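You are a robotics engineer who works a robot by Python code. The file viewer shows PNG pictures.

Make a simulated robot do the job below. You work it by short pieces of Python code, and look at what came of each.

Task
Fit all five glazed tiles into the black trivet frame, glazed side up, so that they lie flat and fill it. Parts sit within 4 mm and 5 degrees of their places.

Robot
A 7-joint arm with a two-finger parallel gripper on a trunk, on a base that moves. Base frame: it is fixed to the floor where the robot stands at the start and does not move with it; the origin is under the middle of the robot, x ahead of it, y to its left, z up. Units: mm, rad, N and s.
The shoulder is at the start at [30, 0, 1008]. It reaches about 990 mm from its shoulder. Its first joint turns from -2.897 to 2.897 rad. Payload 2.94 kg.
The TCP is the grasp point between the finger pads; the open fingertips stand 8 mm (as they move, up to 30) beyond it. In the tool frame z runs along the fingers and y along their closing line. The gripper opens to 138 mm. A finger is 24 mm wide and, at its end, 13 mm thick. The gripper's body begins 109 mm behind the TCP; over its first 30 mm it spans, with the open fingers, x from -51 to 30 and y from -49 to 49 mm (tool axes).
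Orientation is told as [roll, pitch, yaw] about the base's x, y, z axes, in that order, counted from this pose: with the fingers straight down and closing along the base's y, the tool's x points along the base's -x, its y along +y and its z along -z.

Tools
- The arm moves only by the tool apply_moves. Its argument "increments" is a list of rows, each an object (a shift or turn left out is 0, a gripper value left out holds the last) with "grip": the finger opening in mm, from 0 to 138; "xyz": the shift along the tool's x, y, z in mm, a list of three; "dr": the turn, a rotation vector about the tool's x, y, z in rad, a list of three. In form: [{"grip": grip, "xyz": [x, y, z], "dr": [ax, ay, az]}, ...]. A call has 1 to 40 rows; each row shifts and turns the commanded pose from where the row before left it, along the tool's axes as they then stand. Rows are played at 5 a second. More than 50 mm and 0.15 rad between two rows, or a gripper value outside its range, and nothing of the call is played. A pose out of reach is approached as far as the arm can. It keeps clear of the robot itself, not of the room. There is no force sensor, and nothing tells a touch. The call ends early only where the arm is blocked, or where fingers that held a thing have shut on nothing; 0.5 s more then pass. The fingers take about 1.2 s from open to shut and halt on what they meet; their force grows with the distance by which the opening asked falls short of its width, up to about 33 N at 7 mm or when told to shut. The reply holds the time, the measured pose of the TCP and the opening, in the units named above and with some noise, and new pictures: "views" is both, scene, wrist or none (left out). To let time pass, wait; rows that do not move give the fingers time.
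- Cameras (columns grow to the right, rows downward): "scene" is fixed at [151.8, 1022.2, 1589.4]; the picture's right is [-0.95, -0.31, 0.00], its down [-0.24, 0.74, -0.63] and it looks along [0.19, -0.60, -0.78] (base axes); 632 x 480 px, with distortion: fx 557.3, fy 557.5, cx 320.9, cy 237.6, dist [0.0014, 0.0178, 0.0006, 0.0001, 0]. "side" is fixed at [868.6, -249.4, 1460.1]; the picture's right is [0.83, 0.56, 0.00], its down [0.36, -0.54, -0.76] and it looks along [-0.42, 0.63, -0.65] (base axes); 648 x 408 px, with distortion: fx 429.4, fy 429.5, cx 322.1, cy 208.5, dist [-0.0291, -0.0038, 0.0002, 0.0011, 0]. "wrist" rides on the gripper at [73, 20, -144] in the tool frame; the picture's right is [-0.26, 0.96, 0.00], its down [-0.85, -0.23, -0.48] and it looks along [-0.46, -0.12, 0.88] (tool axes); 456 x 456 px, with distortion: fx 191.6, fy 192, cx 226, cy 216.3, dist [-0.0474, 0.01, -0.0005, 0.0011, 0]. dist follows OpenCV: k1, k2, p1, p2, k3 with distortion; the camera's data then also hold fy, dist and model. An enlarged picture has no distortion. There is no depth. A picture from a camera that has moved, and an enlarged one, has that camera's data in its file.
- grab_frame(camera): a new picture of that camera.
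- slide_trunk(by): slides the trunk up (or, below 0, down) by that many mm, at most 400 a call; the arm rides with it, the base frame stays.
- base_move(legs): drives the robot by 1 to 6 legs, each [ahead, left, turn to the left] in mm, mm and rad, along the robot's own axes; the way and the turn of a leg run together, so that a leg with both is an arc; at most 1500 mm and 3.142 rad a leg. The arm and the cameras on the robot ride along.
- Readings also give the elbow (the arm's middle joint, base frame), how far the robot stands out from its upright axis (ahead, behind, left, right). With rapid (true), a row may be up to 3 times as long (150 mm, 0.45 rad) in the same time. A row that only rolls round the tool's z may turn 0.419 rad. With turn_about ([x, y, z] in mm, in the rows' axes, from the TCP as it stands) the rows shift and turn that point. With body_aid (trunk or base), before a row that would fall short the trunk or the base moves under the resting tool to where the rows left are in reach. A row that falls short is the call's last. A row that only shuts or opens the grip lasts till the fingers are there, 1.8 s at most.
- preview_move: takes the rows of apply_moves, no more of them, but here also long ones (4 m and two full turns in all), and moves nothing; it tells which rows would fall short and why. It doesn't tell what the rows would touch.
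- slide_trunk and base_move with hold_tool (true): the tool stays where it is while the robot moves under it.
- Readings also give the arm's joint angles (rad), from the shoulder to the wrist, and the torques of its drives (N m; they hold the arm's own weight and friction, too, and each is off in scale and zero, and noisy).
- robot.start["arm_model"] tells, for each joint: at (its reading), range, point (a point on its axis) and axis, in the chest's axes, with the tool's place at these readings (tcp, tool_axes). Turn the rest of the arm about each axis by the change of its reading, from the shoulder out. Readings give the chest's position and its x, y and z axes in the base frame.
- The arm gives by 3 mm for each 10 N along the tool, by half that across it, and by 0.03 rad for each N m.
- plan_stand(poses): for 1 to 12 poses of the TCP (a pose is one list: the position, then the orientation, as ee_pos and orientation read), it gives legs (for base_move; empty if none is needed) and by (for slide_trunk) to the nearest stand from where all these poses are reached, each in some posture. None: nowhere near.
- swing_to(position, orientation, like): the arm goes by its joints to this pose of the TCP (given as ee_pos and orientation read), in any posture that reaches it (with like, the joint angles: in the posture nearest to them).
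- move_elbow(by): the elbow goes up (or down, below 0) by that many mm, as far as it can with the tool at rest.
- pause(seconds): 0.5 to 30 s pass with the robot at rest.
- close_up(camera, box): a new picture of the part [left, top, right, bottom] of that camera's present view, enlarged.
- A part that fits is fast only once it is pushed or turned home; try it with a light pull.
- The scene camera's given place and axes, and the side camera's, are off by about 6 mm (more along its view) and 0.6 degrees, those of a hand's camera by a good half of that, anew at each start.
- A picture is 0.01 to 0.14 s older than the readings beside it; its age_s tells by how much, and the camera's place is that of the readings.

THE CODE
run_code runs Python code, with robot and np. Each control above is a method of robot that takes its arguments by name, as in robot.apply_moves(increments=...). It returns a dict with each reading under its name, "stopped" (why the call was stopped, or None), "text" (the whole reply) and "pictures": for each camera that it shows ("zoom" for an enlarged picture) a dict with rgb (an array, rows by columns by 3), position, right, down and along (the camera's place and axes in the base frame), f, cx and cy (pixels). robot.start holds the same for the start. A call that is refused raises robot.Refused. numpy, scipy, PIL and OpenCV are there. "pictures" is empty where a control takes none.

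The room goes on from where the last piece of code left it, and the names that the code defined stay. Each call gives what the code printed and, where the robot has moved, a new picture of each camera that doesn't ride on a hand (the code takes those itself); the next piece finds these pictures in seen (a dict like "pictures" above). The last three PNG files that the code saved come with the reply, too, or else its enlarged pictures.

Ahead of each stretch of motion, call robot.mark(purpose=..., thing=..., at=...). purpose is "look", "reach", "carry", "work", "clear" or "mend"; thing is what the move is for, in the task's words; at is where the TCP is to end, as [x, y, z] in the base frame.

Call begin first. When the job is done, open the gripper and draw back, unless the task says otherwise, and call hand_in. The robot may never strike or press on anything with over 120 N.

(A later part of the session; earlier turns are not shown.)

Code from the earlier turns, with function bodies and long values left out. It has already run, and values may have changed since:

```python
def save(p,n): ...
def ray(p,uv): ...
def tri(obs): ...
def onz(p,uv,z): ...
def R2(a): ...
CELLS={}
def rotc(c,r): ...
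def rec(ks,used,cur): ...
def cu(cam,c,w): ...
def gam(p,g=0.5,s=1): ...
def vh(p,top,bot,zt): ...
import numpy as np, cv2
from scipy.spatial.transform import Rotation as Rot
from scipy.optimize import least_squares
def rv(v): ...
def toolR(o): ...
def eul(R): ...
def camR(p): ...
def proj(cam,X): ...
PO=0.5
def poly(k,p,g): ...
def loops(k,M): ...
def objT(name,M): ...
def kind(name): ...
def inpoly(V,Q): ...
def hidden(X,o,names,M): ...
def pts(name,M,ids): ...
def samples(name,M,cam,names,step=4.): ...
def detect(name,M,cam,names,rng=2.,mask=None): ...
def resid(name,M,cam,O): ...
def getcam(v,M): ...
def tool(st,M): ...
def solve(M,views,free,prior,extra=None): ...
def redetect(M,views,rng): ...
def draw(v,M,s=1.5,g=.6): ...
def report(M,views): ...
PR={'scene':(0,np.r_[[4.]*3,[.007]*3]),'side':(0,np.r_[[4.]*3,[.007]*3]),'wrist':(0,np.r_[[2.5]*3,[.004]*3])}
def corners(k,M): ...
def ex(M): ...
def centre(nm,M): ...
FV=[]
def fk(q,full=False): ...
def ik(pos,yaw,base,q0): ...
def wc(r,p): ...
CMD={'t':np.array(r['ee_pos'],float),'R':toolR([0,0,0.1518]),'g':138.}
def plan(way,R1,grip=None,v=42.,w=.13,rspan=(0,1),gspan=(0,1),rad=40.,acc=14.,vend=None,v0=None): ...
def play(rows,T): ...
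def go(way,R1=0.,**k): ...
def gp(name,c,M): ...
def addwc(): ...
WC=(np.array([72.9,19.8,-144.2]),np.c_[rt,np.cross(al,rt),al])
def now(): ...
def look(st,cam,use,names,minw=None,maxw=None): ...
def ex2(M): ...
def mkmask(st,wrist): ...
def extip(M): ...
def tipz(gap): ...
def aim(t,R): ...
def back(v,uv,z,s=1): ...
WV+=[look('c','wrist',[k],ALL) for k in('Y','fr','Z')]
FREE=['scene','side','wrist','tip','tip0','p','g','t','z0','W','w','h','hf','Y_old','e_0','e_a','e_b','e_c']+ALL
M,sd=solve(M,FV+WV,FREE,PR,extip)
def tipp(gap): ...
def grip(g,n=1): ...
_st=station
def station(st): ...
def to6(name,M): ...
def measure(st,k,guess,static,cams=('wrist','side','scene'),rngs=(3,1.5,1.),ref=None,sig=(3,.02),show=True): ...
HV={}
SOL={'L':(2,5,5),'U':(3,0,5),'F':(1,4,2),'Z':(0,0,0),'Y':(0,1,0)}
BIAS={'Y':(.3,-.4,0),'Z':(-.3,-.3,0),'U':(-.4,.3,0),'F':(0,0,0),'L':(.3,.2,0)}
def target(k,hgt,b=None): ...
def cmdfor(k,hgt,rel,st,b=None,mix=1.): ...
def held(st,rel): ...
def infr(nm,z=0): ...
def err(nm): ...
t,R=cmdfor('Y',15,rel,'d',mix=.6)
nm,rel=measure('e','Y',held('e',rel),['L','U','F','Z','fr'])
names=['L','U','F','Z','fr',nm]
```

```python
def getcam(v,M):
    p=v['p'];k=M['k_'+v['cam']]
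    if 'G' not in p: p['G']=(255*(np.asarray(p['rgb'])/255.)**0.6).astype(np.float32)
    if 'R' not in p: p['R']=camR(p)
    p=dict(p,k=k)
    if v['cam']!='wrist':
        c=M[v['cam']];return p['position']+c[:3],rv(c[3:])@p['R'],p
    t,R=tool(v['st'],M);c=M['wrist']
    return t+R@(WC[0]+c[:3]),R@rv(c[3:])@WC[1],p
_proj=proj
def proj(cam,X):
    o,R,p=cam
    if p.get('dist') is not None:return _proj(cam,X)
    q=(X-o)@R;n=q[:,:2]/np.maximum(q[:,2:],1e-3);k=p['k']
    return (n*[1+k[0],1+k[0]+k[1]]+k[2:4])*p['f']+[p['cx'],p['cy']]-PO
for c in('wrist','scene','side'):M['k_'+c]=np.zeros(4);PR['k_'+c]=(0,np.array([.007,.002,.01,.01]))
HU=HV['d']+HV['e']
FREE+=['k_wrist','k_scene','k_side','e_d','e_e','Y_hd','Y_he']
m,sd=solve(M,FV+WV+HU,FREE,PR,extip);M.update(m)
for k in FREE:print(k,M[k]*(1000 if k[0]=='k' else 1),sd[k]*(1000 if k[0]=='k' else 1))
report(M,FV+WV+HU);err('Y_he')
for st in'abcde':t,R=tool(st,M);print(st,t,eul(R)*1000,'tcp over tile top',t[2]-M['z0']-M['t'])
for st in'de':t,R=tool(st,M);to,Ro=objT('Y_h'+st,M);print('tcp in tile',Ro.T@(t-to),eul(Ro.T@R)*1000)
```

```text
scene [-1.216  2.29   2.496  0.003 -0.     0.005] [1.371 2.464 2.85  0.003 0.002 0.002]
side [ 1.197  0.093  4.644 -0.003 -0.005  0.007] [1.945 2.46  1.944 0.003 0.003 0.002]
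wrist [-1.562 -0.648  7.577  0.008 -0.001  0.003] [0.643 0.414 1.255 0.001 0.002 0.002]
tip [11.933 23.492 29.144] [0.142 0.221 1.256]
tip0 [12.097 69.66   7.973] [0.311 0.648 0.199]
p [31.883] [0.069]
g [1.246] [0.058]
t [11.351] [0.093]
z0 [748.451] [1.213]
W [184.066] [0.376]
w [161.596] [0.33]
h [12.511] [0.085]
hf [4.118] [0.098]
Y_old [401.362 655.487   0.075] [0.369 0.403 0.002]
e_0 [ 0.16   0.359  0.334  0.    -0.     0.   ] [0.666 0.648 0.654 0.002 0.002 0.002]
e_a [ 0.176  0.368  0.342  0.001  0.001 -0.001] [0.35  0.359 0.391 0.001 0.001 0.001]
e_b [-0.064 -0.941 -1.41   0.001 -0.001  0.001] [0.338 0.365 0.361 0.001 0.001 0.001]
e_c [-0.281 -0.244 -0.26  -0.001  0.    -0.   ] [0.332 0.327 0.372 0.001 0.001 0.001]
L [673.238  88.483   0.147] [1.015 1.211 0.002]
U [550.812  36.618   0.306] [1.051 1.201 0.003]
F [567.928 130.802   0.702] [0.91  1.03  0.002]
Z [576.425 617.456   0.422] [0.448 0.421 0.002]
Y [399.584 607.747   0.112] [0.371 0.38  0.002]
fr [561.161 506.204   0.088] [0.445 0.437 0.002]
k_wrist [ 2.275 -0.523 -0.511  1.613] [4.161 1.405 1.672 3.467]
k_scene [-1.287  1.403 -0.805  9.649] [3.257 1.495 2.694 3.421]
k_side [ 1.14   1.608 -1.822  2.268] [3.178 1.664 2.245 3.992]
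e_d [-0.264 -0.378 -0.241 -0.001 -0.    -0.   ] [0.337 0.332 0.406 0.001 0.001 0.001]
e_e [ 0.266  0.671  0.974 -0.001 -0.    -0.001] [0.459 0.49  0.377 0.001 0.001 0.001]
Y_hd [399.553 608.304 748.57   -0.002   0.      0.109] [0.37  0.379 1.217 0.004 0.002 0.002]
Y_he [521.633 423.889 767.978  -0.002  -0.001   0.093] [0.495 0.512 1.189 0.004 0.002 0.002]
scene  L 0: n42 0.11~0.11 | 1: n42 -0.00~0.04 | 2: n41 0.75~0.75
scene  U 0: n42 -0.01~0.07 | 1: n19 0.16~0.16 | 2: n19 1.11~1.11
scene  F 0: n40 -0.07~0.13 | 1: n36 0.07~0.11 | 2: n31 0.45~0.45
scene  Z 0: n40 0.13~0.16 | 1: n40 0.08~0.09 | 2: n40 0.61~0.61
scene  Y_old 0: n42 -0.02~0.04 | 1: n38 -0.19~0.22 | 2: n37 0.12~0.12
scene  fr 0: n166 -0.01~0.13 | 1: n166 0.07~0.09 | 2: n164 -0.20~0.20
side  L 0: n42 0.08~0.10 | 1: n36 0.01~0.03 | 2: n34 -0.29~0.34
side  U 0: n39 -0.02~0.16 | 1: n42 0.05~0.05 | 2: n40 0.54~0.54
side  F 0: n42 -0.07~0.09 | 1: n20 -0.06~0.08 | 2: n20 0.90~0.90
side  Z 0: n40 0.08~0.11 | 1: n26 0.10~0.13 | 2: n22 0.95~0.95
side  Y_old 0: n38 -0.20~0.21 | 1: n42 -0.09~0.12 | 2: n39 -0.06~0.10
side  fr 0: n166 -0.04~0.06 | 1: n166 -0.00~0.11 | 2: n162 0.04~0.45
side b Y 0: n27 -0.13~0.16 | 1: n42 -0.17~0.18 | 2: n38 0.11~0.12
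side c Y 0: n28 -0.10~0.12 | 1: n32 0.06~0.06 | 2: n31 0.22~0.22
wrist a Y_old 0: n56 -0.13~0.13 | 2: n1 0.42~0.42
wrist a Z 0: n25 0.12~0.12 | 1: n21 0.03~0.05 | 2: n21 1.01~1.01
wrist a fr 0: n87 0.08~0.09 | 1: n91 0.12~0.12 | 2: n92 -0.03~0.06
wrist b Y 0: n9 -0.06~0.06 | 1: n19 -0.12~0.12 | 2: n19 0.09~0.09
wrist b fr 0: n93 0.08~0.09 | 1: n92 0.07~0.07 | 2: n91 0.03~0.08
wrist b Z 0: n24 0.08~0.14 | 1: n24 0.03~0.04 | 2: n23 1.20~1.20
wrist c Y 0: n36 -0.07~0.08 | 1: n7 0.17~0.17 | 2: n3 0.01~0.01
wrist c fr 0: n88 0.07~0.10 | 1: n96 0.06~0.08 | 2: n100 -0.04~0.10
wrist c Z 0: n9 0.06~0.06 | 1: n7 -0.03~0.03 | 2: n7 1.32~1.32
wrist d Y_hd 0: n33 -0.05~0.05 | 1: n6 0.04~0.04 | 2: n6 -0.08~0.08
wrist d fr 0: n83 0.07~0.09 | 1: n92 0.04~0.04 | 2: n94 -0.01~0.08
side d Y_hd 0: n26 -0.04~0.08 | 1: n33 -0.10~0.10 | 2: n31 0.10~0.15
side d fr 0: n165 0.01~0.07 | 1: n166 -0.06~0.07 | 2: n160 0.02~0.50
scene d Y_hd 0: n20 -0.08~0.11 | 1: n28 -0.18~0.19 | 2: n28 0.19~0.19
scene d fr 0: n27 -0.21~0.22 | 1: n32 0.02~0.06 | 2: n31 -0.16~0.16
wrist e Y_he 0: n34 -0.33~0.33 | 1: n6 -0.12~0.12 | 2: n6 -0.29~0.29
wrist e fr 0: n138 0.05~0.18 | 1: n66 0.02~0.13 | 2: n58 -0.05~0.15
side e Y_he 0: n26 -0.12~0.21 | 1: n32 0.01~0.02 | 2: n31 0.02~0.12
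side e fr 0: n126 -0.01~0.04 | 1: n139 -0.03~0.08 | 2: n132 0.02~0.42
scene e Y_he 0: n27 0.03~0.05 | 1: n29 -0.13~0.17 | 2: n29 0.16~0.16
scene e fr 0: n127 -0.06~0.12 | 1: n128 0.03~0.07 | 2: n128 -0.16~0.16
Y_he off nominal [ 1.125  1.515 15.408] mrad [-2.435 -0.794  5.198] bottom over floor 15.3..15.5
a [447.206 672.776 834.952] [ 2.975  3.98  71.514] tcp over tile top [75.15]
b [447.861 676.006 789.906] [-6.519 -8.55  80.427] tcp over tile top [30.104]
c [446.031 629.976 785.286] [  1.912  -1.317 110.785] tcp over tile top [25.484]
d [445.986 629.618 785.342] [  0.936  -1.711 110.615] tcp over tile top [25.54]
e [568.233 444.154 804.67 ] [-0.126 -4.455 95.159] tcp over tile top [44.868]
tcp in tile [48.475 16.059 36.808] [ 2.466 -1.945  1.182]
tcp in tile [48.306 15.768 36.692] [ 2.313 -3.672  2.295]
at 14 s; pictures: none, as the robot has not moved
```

```python
GM=1.0
def getcam(v,M):
    p=v['p'];k=M['k_'+v['cam']]
    if p.get('GM')!=GM: p['G']=(255*(np.asarray(p['rgb'])/255.)**GM).astype(np.float32)*1.2;p['GM']=GM
    if 'R' not in p: p['R']=camR(p)
    p=dict(p,k=k)
    if v['cam']!='wrist':
        c=M[v['cam']];return p['position']+c[:3],rv(c[3:])@p['R'],p
    t,R=tool(v['st'],M);c=M['wrist']
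    return t+R@(WC[0]+c[:3]),R@rv(c[3:])@WC[1],p
redetect(M,FV+WV+HU,1.0)
m,sd=solve(M,FV+WV+HU,FREE,PR,extip);M.update(m)
for k in ['p','g','t','W','w','h','hf','z0','wrist','k_wrist']:print(k,M[k],sd[k])
report(M,HU);err('Y_he')
for st in'de':t,R=tool(st,M);to,Ro=objT('Y_h'+st,M);print('tcp in tile',Ro.T@(t-to),eul(Ro.T@R)*1000)
def peredge(v):
    cam=getcam(v,M)
    for n_,O in v['obs'].items():
        r_=resid(n_,M,cam,O);print(v['cam'],n_,[(tuple(int(x) for x in e),int((O[:,[0,1,4]]==e).all(1).sum()),round(float(np.median(r_[(O[:,[0,1,4]]==e).all(1)])),2)) for e in np.unique(O[:,[0,1,4]],axis=0)])
for v in HV['e']:peredge(v)
```

```text
p [31.868] [0.069]
g [1.242] [0.057]
t [11.472] [0.094]
W [184.055] [0.376]
w [161.663] [0.331]
h [12.622] [0.086]
hf [3.999] [0.102]
z0 [748.346] [1.213]
wrist [-1.277 -0.821  7.775  0.008 -0.001  0.004] [0.645 0.419 1.257 0.001 0.002 0.002]
k_wrist [ 0.002 -0.    -0.002 -0.   ] [0.004 0.001 0.002 0.003]
wrist d Y_hd 0: n32 -0.05~0.05 | 1: n6 0.03~0.03 | 2: n6 -0.06~0.06
wrist d fr 0: n84 0.09~0.11 | 1: n93 0.09~0.09 | 2: n94 0.01~0.09
side d Y_hd 0: n26 -0.03~0.07 | 1: n33 -0.02~0.13 | 2: n30 0.09~0.09
side d fr 0: n168 0.00~0.07 | 1: n168 -0.14~0.14 | 2: n161 0.08~0.53
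scene d Y_hd 0: n20 -0.04~0.09 | 1: n28 -0.16~0.18 | 2: n28 0.23~0.23
scene d fr 0: n29 -0.19~0.21 | 1: n33 0.06~0.11 | 2: n31 -0.14~0.14
wrist e Y_he 0: n33 -0.27~0.27 | 1: n6 -0.11~0.11 | 2: n6 -0.21~0.21
wrist e fr 0: n140 -0.03~0.18 | 1: n66 -0.30~0.30 | 2: n58 -0.02~0.12
side e Y_he 0: n26 -0.10~0.24 | 1: n32 -0.01~0.03 | 2: n30 0.13~0.17
side e fr 0: n121 -0.03~0.05 | 1: n141 -0.05~0.11 | 2: n135 0.06~0.47
scene e Y_he 0: n27 0.05~0.05 | 1: n29 -0.12~0.17 | 2: n29 0.24~0.24
scene e fr 0: n132 -0.05~0.12 | 1: n130 0.07~0.10 | 2: n127 -0.14~0.14
Y_he off nominal [ 1.13   1.51  15.496] mrad [-1.672 -0.878  5.34 ] bottom over floor 15.4..15.6
tcp in tile [48.481 16.031 36.899] [ 2.686 -2.184  1.047]
tcp in tile [48.352 15.822 36.855] [ 1.867 -3.607  2.153]
wrist Y_he [((0, 2, 0), 1, -0.17), ((0, 4, 0), 7, -0.2), ((0, 5, 1), 6, -0.11), ((0, 5, 2), 6, -0.21), ((0, 6, 0), 22, -0.29), ((0, 7, 0), 3, 0.04)]
wrist fr [((0, 0, 0), 27, 0.38), ((0, 1, 0), 23, -0.11), ((0, 2, 0), 45, -0.17), ((0, 3, 0), 45, -0.05), ((1, 0, 1), 39, -0.29), ((1, 0, 2), 39, -0.02), ((1, 1, 1), 19, -0.72), ((1, 1, 2), 19, -0.26), ((1, 2, 1), 8, 0.16)]
side Y_he [((0, 0, 0), 6, -0.59), ((0, 1, 1), 6, 0.02), ((0, 1, 2), 3, 0.01), ((0, 2, 0), 6, -0.11), ((0, 3, 0), 6, 0.27), ((0, 4, 0), 2, -0.31), ((0, 5, 0), 6, 0.04), ((0, 6, 1), 20, -0.01), ((0, 6, 2), 22, 0.16), ((0, 7, 1), 6, -0.07), ((0, 7, 2), 5, -0.33)]
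side fr [((0, 0, 1), 45, -0.14), ((0, 0, 2), 45, 0.1), ((0, 1, 1), 45, 0.02), ((0, 1, 2), 43, -0.45), ((0, 2, 0), 19, -0.04), ((0, 3, 0), 37, 0.05), ((1, 0, 1), 17, -0.29), ((1, 0, 2), 17, 0.71), ((1, 1, 0), 34, -0.07), ((1, 2, 0), 31, -0.03), ((1, 3, 1), 34, 0.09), ((1, 3, 2), 30, -0.83)]
scene Y_he [((0, 0, 1), 6, -0.21), ((0, 0, 2), 5, 0.26), ((0, 1, 0), 6, 0.07), ((0, 2, 1), 6, -0.31), ((0, 2, 2), 6, 0.08), ((0, 3, 1), 4, 0.0), ((0, 3, 2), 4, 0.33), ((0, 4, 1), 7, -0.12), ((0, 4, 2), 8, 0.42), ((0, 5, 1), 6, -0.0), ((0, 5, 2), 6, 0.22), ((0, 6, 0), 15, -0.01), ((0, 7, 0), 6, 0.09)]
scene fr [((0, 0, 0), 13, 0.17), ((0, 1, 0), 41, -0.13), ((0, 2, 1), 45, 0.06), ((0, 2, 2), 45, -0.27), ((0, 3, 1), 45, 0.1), ((0, 3, 2), 45, -0.02), ((1, 0, 0), 39, -0.06), ((1, 1, 1), 32, -0.14), ((1, 1, 2), 32, -0.14), ((1, 2, 1), 8, 0.19), ((1, 2, 2), 5, -0.14), ((1, 3, 0), 39, 0.13)]
at 14 s; pictures: none, as the robot has not moved
```

```python
def getrel(st,nm):
    t,R=tool(st,M);to,Ro=objT(nm,M);return (R.T@(to-t),R.T@Ro)
rel=getrel('e','Y_he')
def lower(k,hgt,rel,st,b=None,first=3.):
    t,R=cmdfor(k,hgt,rel,st,b)
    return go([np.r_[t[:2],CMD['t'][2]-first],t],R,v=3.5,acc=3.5,vend=2,rad=1,rspan=(0,.3))
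r=lower('Y',3.3,rel,'e');station('f')
nm,rel=measure('f','Y',held('f',rel),['L','U','F','Z','fr']);err(nm)
save(draw(HV['f'][0],M,2),'a.png');save(draw(HV['f'][2],M),'b.png')
```

```text
rows 5 stopped None t 15.0 ee [565.8, 442.2, 792.6] [-0.001, -0.005, 0.086] gap 30.6 
 cmd [567.309 440.909 791.689] [ 0.001 -0.002  0.086] 
 q [0.236, 0.632, 0.367, 1.747, -0.297, 0.812, 0.337] tau [0.83, -17.16, 2.27, -6.86, -0.04, -0.06, 0.01] chest [39.1, 340.8, 1008.2]
f tool [566.318 441.5   793.055] [-0.202 -3.433 85.355] -cmd [-0.991  0.591  1.366] [-0.628 -1.979 -0.161]
wrist f Y_hf 0: n31 -0.18~0.18 | 1: n6 -0.05~0.05 | 2: n6 -0.16~0.16
wrist f fr 0: n143 -0.05~0.14 | 1: n65 -0.31~0.31 | 2: n58 0.00~0.13
side f Y_hf 0: n26 -0.08~0.16 | 1: n32 -0.03~0.05 | 2: n3 0.16~0.16
side f fr 0: n98 -0.02~0.06 | 1: n129 -0.02~0.12 | 2: n133 0.07~0.45
scene f Y_hf 0: n26 0.06~0.06 | 1: n29 -0.12~0.14 | 2: n29 0.21~0.21
scene f fr 0: n150 -0.02~0.14 | 1: n129 0.00~0.04 | 2: n122 -0.23~0.23
tool [567.151 442.048 792.611] [-0.619 -4.069 85.41 ] -cmd [-0.158  1.14   0.922] [-0.989 -2.648 -0.108]
tile [520.352 422.007 755.721] [-3.434 -1.015 84.039] sd [0.091 0.127 0.181] [3.419 1.999 1.539]
tcp in tile [48.354 15.916 36.896] [ 2.817 -3.059  1.36 ]
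Y_hf off nominal [-0.132 -0.827  3.367] mrad [-3.436 -1.008 -3.651] bottom over floor 3.2..3.5
at 15 s; pictures: scene, side, a.png, b.png
```

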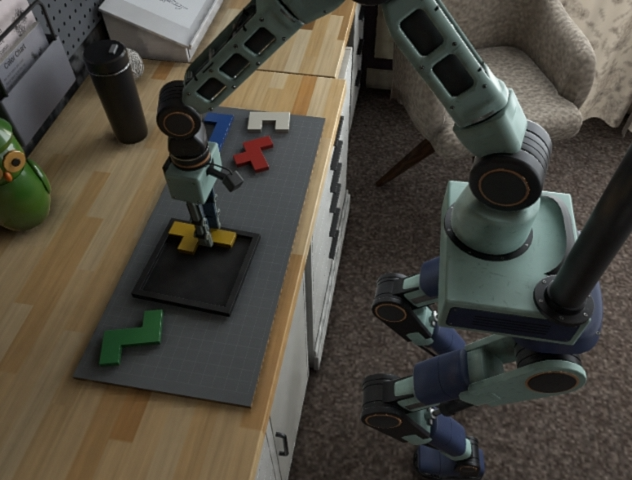

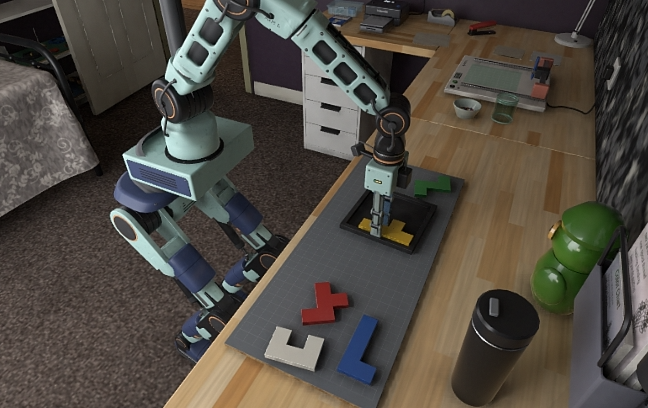

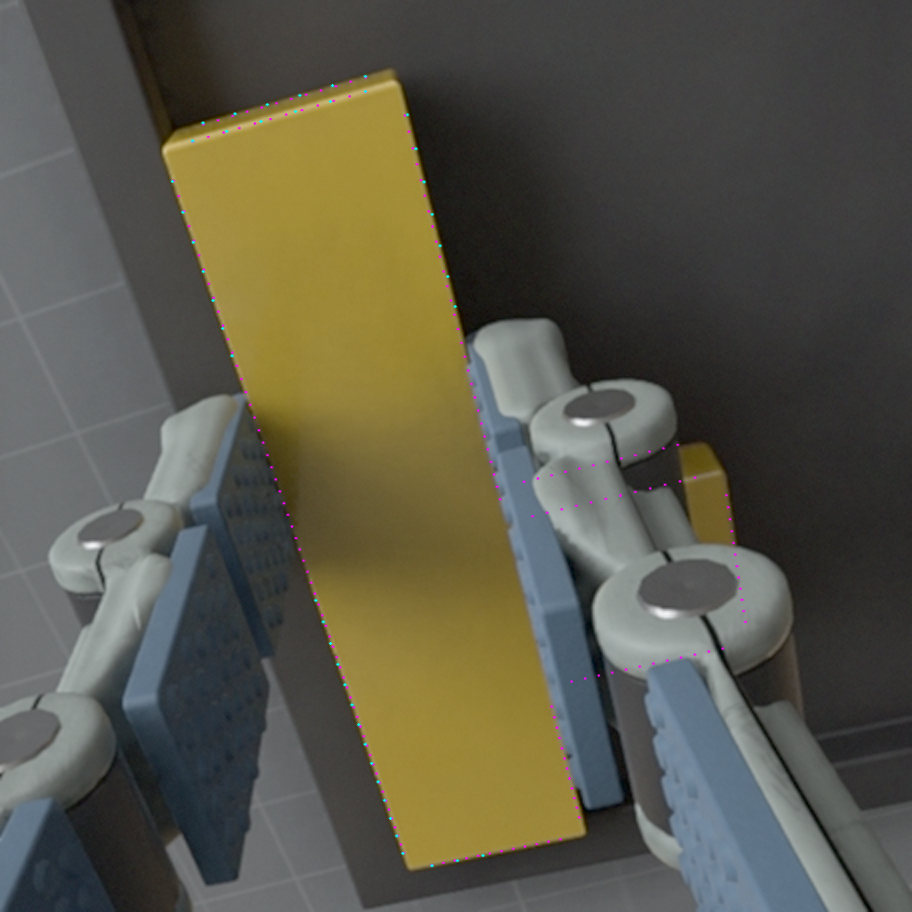

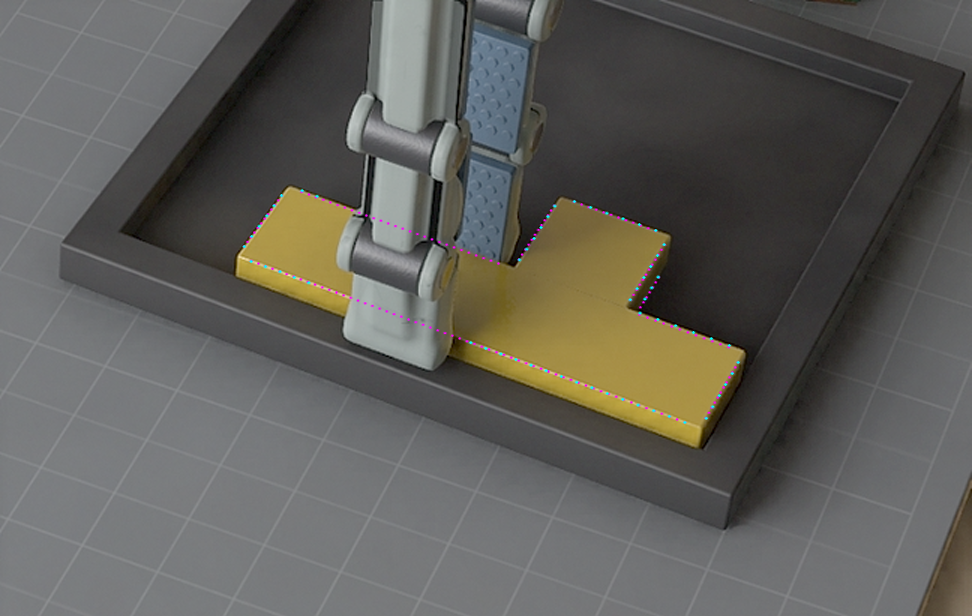

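```python
GR={'Z':((1.5,1.5),0.,30.5)}
OFF=np.array([-.1,.8,1.0]);OFFR=np.array([.001,0,0])
def grasp_pose(k,depth=5.6):
    c,da,w=GR[k];g=gp(k,c,M);g[2]+=M['t'][0]-depth+tipp(w);return g,toolR([0,0,M[k][2]+da])
robot.mark(purpose='clear',thing='yellow tile',at=(CMD['t']+[0,0,35]).tolist())
r=grip(44)
g,R=grasp_pose('Z');t=g-OFF
robot.mark(purpose='reach',thing='green tile',at=g.tolist())
r=go([np.r_[CMD['t'][:2],835],np.r_[t[:2],835],t+[0,0,18]],R,v=38,acc=12,vend=6,rad=22,rspan=(.15,.85));station('g')
def settle(k):
    t,R=objT(nm,M);M[k+'_in']=np.r_[t[:2],np.arctan2(R[1,0],R[0,0])]
settle('Y')
def survey(st,groups,names,free,cams=('wrist','side','scene'),rngs=(3,1.5,1.)):
    V=[]
    for c in cams:
        for g_ in groups:V.append(look(st,c,g_,names))
    P=dict(PR)
    for f in free:P[f]=(M[f].copy(),np.array([3,3,.05]) if len(M[f])==3 else np.r_[[3.]*3,[.05]*3])
    for rng in rngs:
        redetect(M,V,rng);m,sd=solve(M,V,list(free)+['e_'+st],P);M.update(m)
    report(M,V)
    for f in free:print(f,M[f],'moved',M[f]-P[f][0],'sd',sd[f])
    t,R=tool(st,M);print('tool',t,eul(R)*1000,'-cmd',t-CMD['t'],Rot.from_matrix(R@CMD['R'].T).as_rotvec()*1000)
    HV[st]=V;return V
V=survey('g',[['Z'],['fr','Y_in']],['L','U','F','Z','fr','Y_in'],['Z','Y_in','fr']);err('Y_in')
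save(draw(V[0],M,2),'a.png');save(draw(V[3],M),'b.png')
```

```text
rows 1 stopped None t 15.8 ee [565.9, 442.2, 792.7] [-0.001, -0.005, 0.086] gap 44.1 
 cmd [567.309 440.909 791.689] [ 0.001 -0.002  0.086] 
 q [0.236, 0.632, 0.367, 1.747, -0.297, 0.812, 0.335] tau [0.7, -16.7, 2.19, -6.37, -0.03, 0.01, 0.03] chest [39.0, 340.8, 1008.2]
rows 11 stopped None t 18.4 ee [599.3, 681.6, 803.9] [-0.003, -0.002, 0.416] gap 44.1 
 cmd [600.528 679.816 802.114] [0.    0.    0.421] 
 q [-0.182, 0.932, 0.436, 1.162, -0.387, 1.126, 0.361] tau [1.09, -21.73, 3.34, -7.08, -0.05, -0.08, 0.07] chest [39.2, 340.7, 1008.5]
g tool [599.585 680.737 802.777] [ -3.017   1.151 418.067] -cmd [-0.942  0.922  0.662] [-3.224 -0.178 -2.965]
wrist g Z 0: n37 0.16~0.28 | 1: n15 0.10~0.10 | 2: n15 0.04~0.04
wrist g fr 0: n81 -0.17~0.18 | 1: n83 0.01~0.04 | 2: n90 -0.32~0.33
wrist g Y_in 0: n10 0.02~0.05 | 1: n16 0.01~0.12 | 2: n11 1.03~1.03
side g Z 0: n31 -0.01~0.15 | 1: n13 0.02~0.09 | 2: n3 0.03~0.03
side g fr 0: n129 -0.00~0.06 | 1: n168 -0.13~0.13 | 2: n161 0.04~0.54
side g Y_in 0: n12 -0.70~0.70 | 1: n38 1.50~1.50 | 2: n3 0.79~0.79
scene g Z 0: n28 0.17~0.19 | 1: n31 0.08~0.10 | 2: n33 0.47~0.47
scene g fr 0: n123 0.15~0.15 | 1: n87 0.08~0.09 | 2: n83 -0.10~0.10
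scene g Y_in 0: n42 -0.12~0.12 | 1: n38 -0.21~0.23 | 2: n37 0.28~0.28
Z [576.284 617.477   0.42 ] moved [-0.054  0.024 -0.001] sd [0.125 0.081 0.002]
Y_in [520.635 421.247   0.082] moved [ 0.284 -0.76  -0.002] sd [0.115 0.152 0.002]
fr [561.15  506.195   0.088] moved [-0.003  0.04  -0.   ] sd [0.029 0.039 0.   ]
tool [599.603 681.007 802.396] [ -1.647   1.281 417.344] -cmd [-0.925  1.192  0.282] [-2.025  0.5   -3.689]
Y_in off nominal [ 0.124 -1.758  0.   ] mrad [ 0.     0.    -5.232] bottom over floor -0.0..-0.0
at 18 s; pictures: scene, side, a.png, b.png
```

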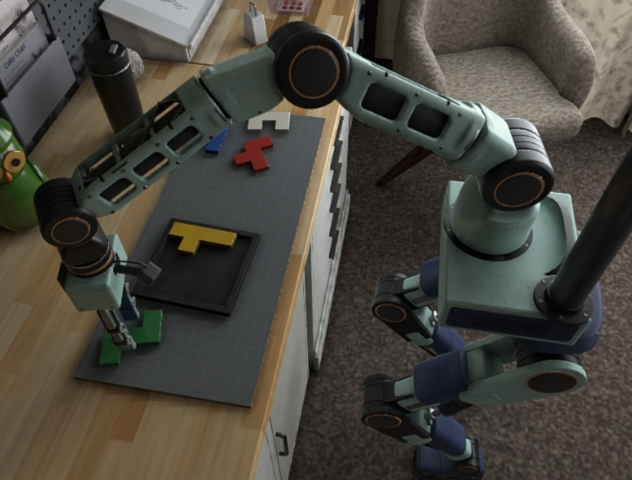

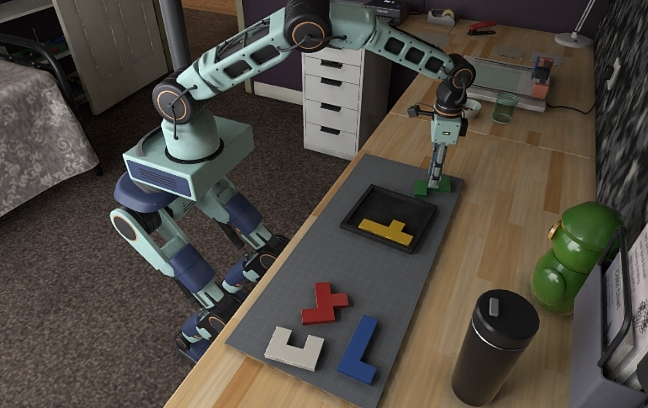

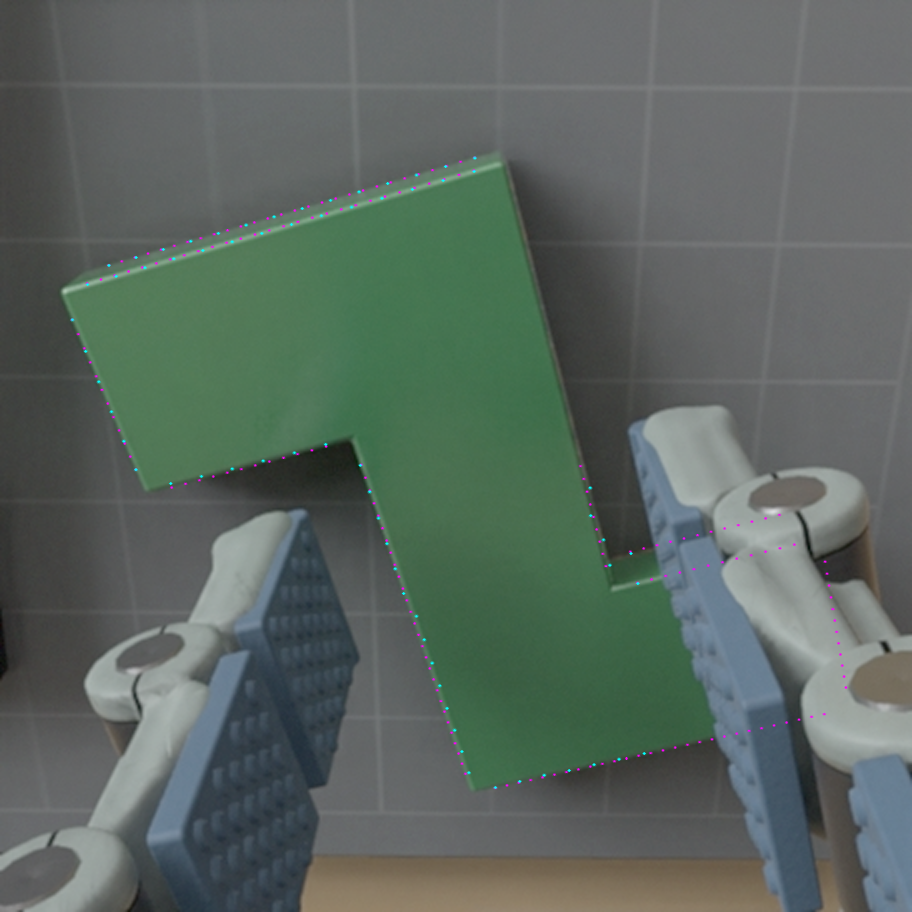

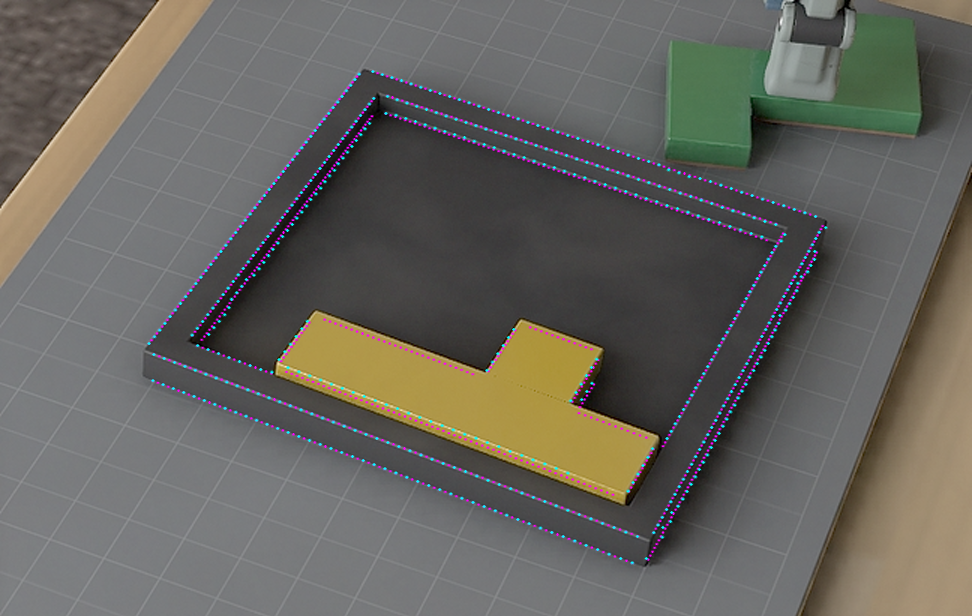

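```python
M['Y_in']=to6('Y_in',M)+[0,.9,1.1,0,0,0]
for rng in(2,1):
    redetect(M,V,rng);m,sd=solve(M,V,['Y_in','e_g'],PR);M.update(m)
report(M,V);err('Y_in');print(sd)
save(draw(V[3],M),'a.png');save(gam(cu('scene',(203,238),90),.6,1.5),'b.png')
```

```text
wrist g Z 0: n33 0.18~0.18 | 1: n15 0.12~0.12 | 2: n15 0.05~0.05
wrist g fr 0: n81 -0.19~0.20 | 1: n83 0.01~0.05 | 2: n91 -0.31~0.32
wrist g Y_in 0: n10 0.10~0.10 | 1: n16 0.04~0.12 | 2: n10 0.98~0.98
side g Z 0: n31 -0.01~0.15 | 1: n13 0.00~0.11 | 2: n3 0.03~0.03
side g fr 0: n140 0.00~0.07 | 1: n168 -0.12~0.12 | 2: n161 0.04~0.55
side g Y_in 0: n38 -0.14~0.16 | 1: n42 -0.13~0.13 | 2: n3 0.16~0.16
scene g Z 0: n28 0.17~0.19 | 1: n31 0.09~0.09 | 2: n33 0.48~0.48
scene g fr 0: n123 0.15~0.15 | 1: n87 0.08~0.08 | 2: n83 -0.10~0.10
scene g Y_in 0: n42 -0.08~0.10 | 1: n38 -0.17~0.17 | 2: n37 0.26~0.26
Y_in off nominal [-0.236 -0.793  1.275] mrad [-2.161  3.816 -6.383] bottom over floor 1.0..1.6
{'Y_in': array([0.093, 0.119, 0.148, 0.003, 0.002, 0.002]), 'e_g': array([0.151, 0.072, 0.202, 0.001, 0.001, 0.001])}
at 18 s; pictures: a.png, b.png
```

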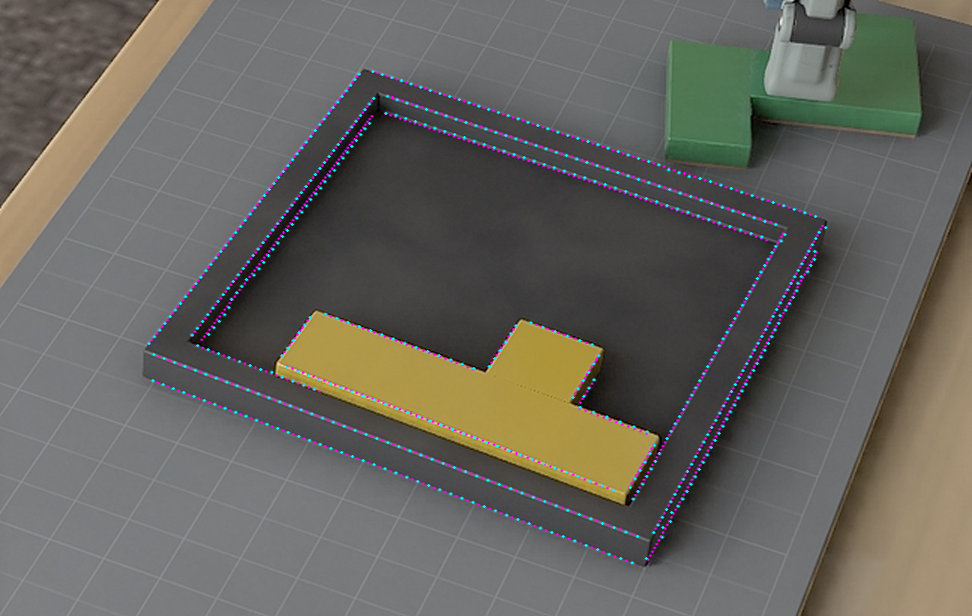

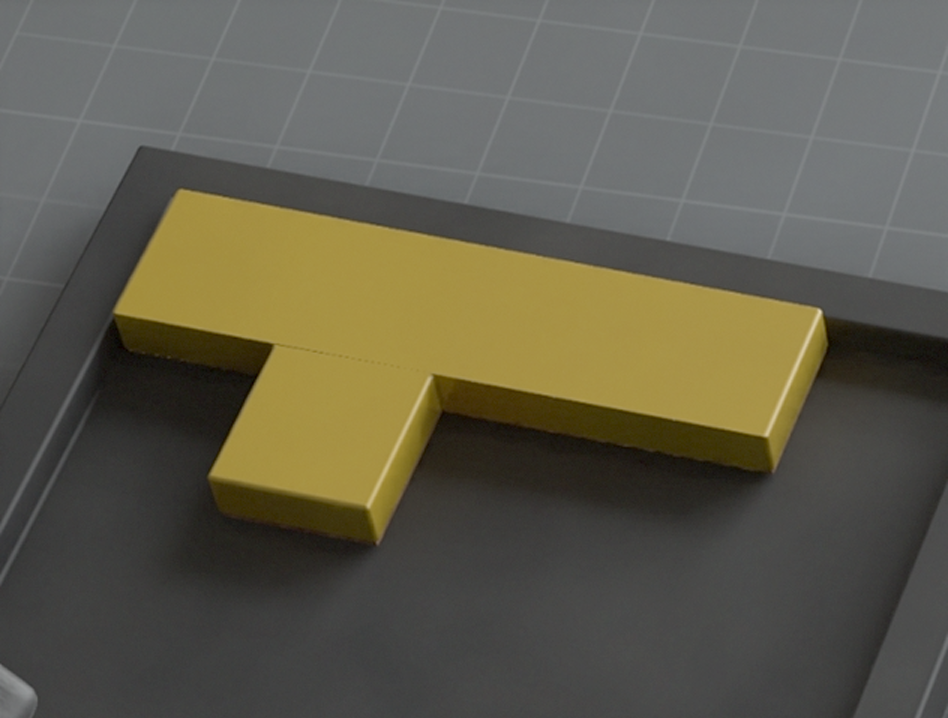

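```python
M['hs']=np.array([M['hf'][0]+1.2])
def objT(name,M):
    v=M[name]
    if len(v)==3: return np.array([v[0],v[1],M['z0'][0]+(M['hs'][0] if name.endswith('_in') else 0)]),rv([0,0,v[2]])
    return v[:3],rv(v[3:])
def target(k,hgt,b=None):
    r_,i,j=SOL[k];b=BIAS[k] if b is None else b;tf,Rf=objT('fr',M);p=M['p'][0]
    cen=np.r_[(np.mean(CELLS[k],0)+.5)*p,0];R0=rv([0,0,r_*np.pi/2]);R1=rv([0,0,r_*np.pi/2+b[2]])
    return tf+Rf@(np.array([(i-2.5)*p+b[0],(j-2.5)*p+b[1],M['hs'][0]+hgt])+R0@cen-R1@cen),Rf@R1
def infr(nm,z=0):
    t,R=objT(nm,M);tf,Rf=objT('fr',M);V=loops(kind(nm),M)[0][0];return (np.c_[V,np.full(len(V),z)]@R.T+t-tf)@Rf-[0,0,M['hs'][0]]
nm='Y_in';settle('Y');m,sd=solve(M,V,['Y_in','hs','e_g'],PR);M.update(m);err('Y_in');print(M['hs'])
def pick(k,st,depth=5.6):
    g,R=grasp_pose(k,depth);ts,Rs=tool(st,M)
    t=g-(ts-CMD['t']);R=rv(-.7*Rot.from_matrix(Rs@CMD['R'].T).as_rotvec())@R
    return go([t],R,v=9,acc=6,vend=3)
r=pick('Z','g');station('h')
V=survey('h',[['Z'],['fr']],['L','U','F','Z','fr','Y_in'],['Z'],cams=('wrist','side'))
ok=np.median(abs(resid('Z',M,getcam(V[0],M),V[0]['obs']['Z'])))<.4 and abs(tool('h',M)[0][2]-CMD['t'][2])<2
if ok:
    r=grip(22);station('i')
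    nm,rel=measure('i','Z',to6('Z',M),['L','U','F','Y_in','fr'])
    save(draw(HV['i'][0],M,2),'a.png')
else: save(draw(V[0],M,2),'a.png')
```

```text
Y_in off nominal [-0.219 -0.776  0.   ] mrad [ 0.     0.    -5.791] bottom over floor 0.0..0.0
[5.27]
rows 3 stopped None t 19.4 ee [598.9, 681.7, 785.8] [0.003, 0.002, 0.422] gap 44.1 
 cmd [601.377 679.352 784.862] [ 0.002 -0.001  0.423] 
 q [-0.178, 0.955, 0.431, 1.175, -0.391, 1.091, 0.356] tau [0.52, -21.94, 2.87, -7.05, -0.13, -0.07, 0.09] chest [39.2, 340.7, 1008.5]
h tool [599.977 679.904 785.957] [  3.939   2.281 422.337] -cmd [-1.4    0.552  1.095] [ 0.305  3.799 -0.261]
wrist h Z 0: n47 0.04~0.29 | 1: n14 0.06~0.06 | 2: n14 0.02~0.02
wrist h fr 0: n75 -0.11~0.11 | 1: n74 -0.01~0.09 | 2: n72 -0.38~0.38
side h Z 0: n30 0.01~0.08 | 1: n12 0.03~0.10 | 2: n2 1.06~1.06
side h fr 0: n139 0.00~0.07 | 1: n168 -0.12~0.12 | 2: n162 0.05~0.50
Z [576.43  617.524   0.42 ] moved [0.146 0.048 0.   ] sd [0.173 0.123 0.002]
tool [600.116 680.271 784.955] [  5.106   2.054 422.531] -cmd [-1.261  0.918  0.093] [ 1.462  4.071 -0.067]
rows 1 stopped None t 20.1 ee [599.3, 681.1, 787.5] [0.003, 0.002, 0.422] gap 31.2 
 cmd [601.377 679.352 784.862] [ 0.002 -0.001  0.423] 
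 q [-0.178, 0.953, 0.431, 1.175, -0.391, 1.093, 0.356] tau [0.56, -21.12, 3.01, -7.49, -0.05, 0.09, 0.04] chest [39.2, 340.7, 1008.5]
i tool [600.607 679.538 786.702] [  1.164   2.412 423.767] -cmd [-0.77   0.185  1.839] [-2.282  2.78   1.172]
wrist i Z_hi 0: n30 0.09~0.15 | 1: n14 0.10~0.10 | 2: n14 0.08~0.08
wrist i fr 0: n75 -0.11~0.11 | 1: n73 0.03~0.10 | 2: n71 -0.32~0.32
side i Z_hi 0: n30 -0.01~0.09 | 1: n13 0.01~0.01 | 2: n3 0.98~0.98
side i fr 0: n138 -0.00~0.06 | 1: n168 -0.12~0.12 | 2: n163 0.05~0.51
scene i Z_hi 0: n22 0.10~0.24 | 1: n31 -0.10~0.19 | 2: n32 0.62~0.62
scene i fr 0: n123 0.15~0.15 | 1: n86 0.09~0.09 | 2: n84 -0.10~0.10
tool [600.394 680.066 785.192] [  3.445   2.023 422.613] -cmd [-0.984  0.714  0.33 ] [-0.04   3.361  0.015]
tile [576.462 617.592 748.529] [ -3.035   3.602 421.515] sd [0.132 0.107 0.194] [3.194 3.321 1.827]
tcp in tile [47.266 47.102 36.976] [ 6.475 -1.583  1.093]
at 20 s; pictures: scene, side, a.png
```

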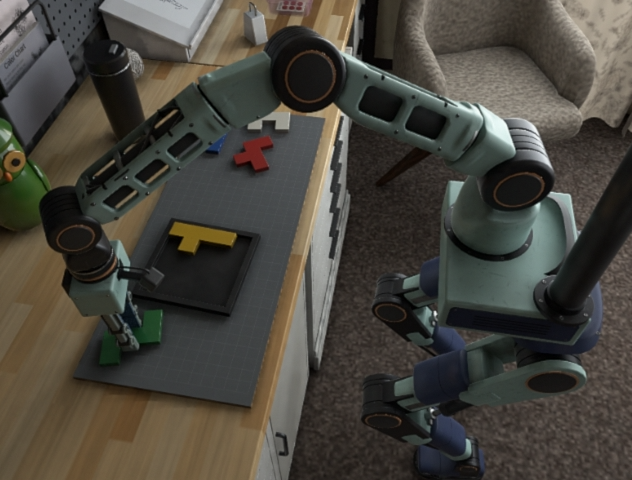

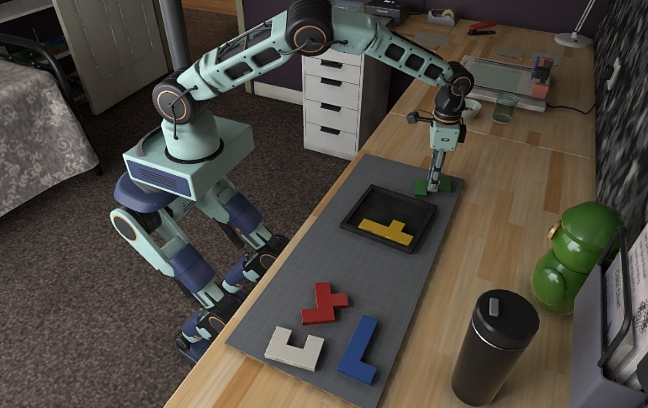

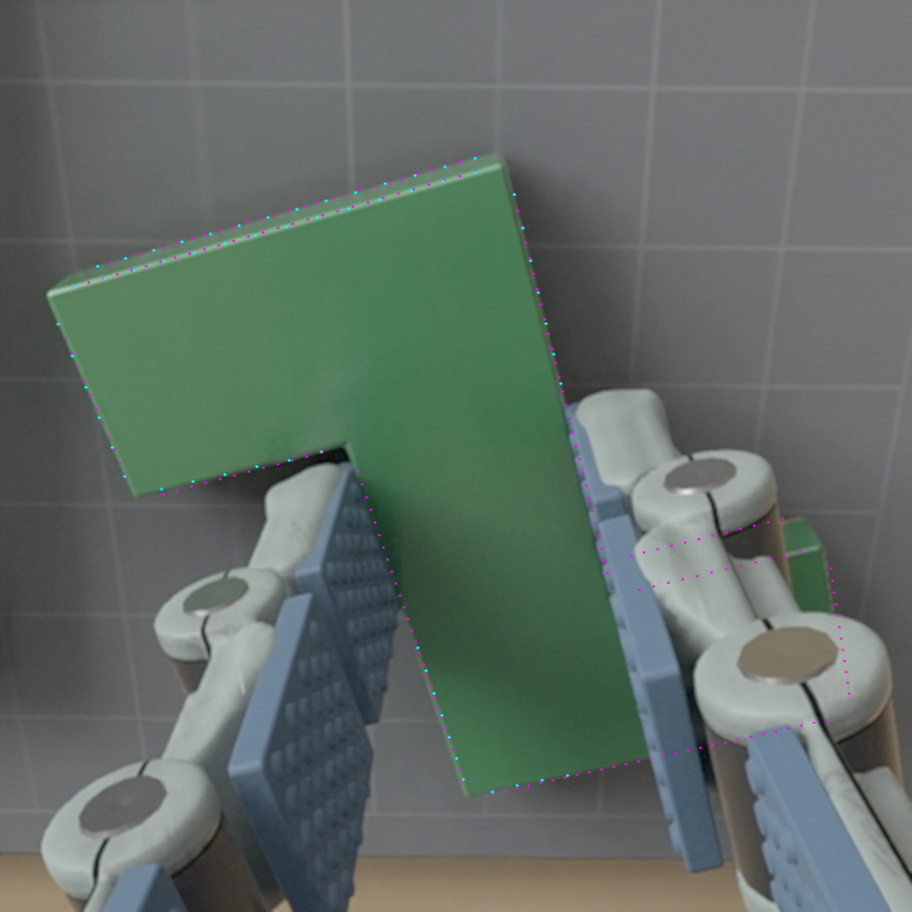

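```python
def dense(V,s=1.):
    return np.vstack([a+(b-a)*np.arange(0,1,s/np.linalg.norm(b-a))[:,None] for a,b in zip(V,np.roll(V,-1,0))])
def sdist(V,Q):
    A=V[None];E=(np.roll(V,-1,0)-V)[None];u=np.clip(((Q[:,None]-A)*E).sum(-1)/(E*E).sum(-1),0,1)
    d=np.linalg.norm(Q[:,None]-A-u[...,None]*E,axis=-1).min(1);return np.where(inpoly(V,Q),-d,d)
def gaps(nm,others):
    V=infr(nm)[:,:2];e=np.roll(V,-1,0)-V;l=np.linalg.norm(e,axis=1);e/=l[:,None];out={}
    for i in range(len(V)):
        Q=V[i]+e[i]*np.linspace(4,l[i]-4,12)[:,None];n=np.round([e[i,1],-e[i,0]]);key={(1,0):'+x',(-1,0):'-x',(0,1):'+y',(0,-1):'-y'}[tuple(int(x) for x in n)]
        ds={'wall':(M['w'][0]/2-abs(Q).max(1)).min()}
        for o in others:ds[o]=sdist(infr(o)[:,:2],Q).min()
        for o,x in ds.items():
            if x<3.9:out.setdefault(key,[]).append((o,round(float(x),2)))
    print(' gaps',out);return out
OFF=np.array([.1,1.3,.8]);OFFR=np.array([0,-.001,0])
def carry(k,rel,thing,dyaw=None,hz=840,hgt=16):
    to,Ro=target(k,hgt);R=Ro@rel[1].T;t=to-R@rel[0]-OFF;R=rv(-OFFR)@R
    rows,T=plan([np.r_[CMD['t'][:2],hz],np.r_[t[:2],hz],t],R,v=38,acc=10,vend=4,rad=24,rspan=(.08,.9))
    pv=robot.preview_move(increments=rows)['text'];print(pv);assert 'every row' in pv
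    robot.mark(purpose='carry',thing=thing,at=(t-[0,0,10]).tolist())
    return play(rows,T)
def flatrel(st,nm):
    t,R=objT(nm,M);k=kind(nm);c=np.r_[(np.mean(CELLS[k],0)+.5)*M['p'][0],M['t'][0]];R1=rv([0,0,np.arctan2(R[1,0],R[0,0])]);t=t+R@c-R1@c
    ts,Rs=tool(st,M);return (Rs.T@(t-ts),Rs.T@R1)
BIAS['Z']=(-.45,-.5,0)
rel=flatrel('i',nm)
r=carry('Z',rel,'green tile');station('j')
nm,rel=measure('j','Z',held('j',rel),['L','U','F','Y_in','fr'],ref=[['fr','Y_in']]);err(nm);gaps(nm,['Y_in'])
save(draw(HV['j'][0],M,2),'a.png');save(draw(HV['j'][2],M),'b.png')
```

```text
every row is in reach
rows 12 stopped None t 22.9 ee [530.6, 472.0, 807.6] [0.004, 0.003, 0.092] gap 31.2 
 cmd [531.301 469.166 805.796] [0.004 0.003 0.089] 
 q [0.192, 0.552, 0.386, 1.841, -0.269, 0.803, 0.389] tau [0.98, -15.76, 1.95, -7.29, 0.04, 0.12, 0.02] chest [39.8, 341.3, 1008.8]
j tool [532.227 470.935 807.55 ] [ 4.193  5.081 92.254] -cmd [0.926 1.769 1.754] [0.471 2.113 3.539]
wrist j Z_hj 0: n30 0.19~0.26 | 1: n14 0.03~0.03 | 2: n14 -0.10~0.10
wrist j fr 0: n122 -0.00~0.09 | 1: n50 -0.10~0.10 | 2: n49 -0.24~0.47
wrist j Y_in 0: n11 -0.17~0.17 | 1: n6 -0.46~0.46
side j Z_hj 0: n28 -0.01~0.05 | 1: n31 0.02~0.05 | 2: n32 0.10~0.10
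side j fr 0: n114 -0.00~0.05 | 1: n121 -0.12~0.12 | 2: n117 0.05~0.45
side j Y_in 0: n31 -0.02~0.30 | 1: n42 -0.12~0.12 | 2: n3 0.09~0.09
scene j Z_hj 0: n25 0.06~0.11 | 1: n31 0.04~0.10 | 2: n32 0.19~0.19
scene j fr 0: n139 -0.04~0.16 | 1: n122 0.00~0.06 | 2: n118 -0.22~0.22
scene j Y_in 0: n23 0.13~0.15 | 1: n11 -0.25~0.25 | 2: n8 0.35~0.35
tool [531.823 470.838 807.116] [ 5.325  7.438 92.632] -cmd [0.522 1.673 1.32 ] [1.384 4.563 3.91 ]
tile [488.977 419.179 769.195] [ 3.943  6.883 90.154] sd [0.104 0.128 0.178] [3.201 2.753 1.73 ]
tcp in tile [47.061 47.743 38.059] [1.364 0.565 2.476]
Z_hj off nominal [ 0.037 -0.578 15.438] mrad [3.935 6.888 2.526] bottom over floor 15.1..15.8
 gaps {'-y': [('Y_in', 1.04), ('wall', 1.1)], '+x': [('Y_in', 1.04), ('Y_in', 0.77)], '-x': [('wall', 1.79)]}
at 23 s; pictures: scene, side, a.png, b.png
```

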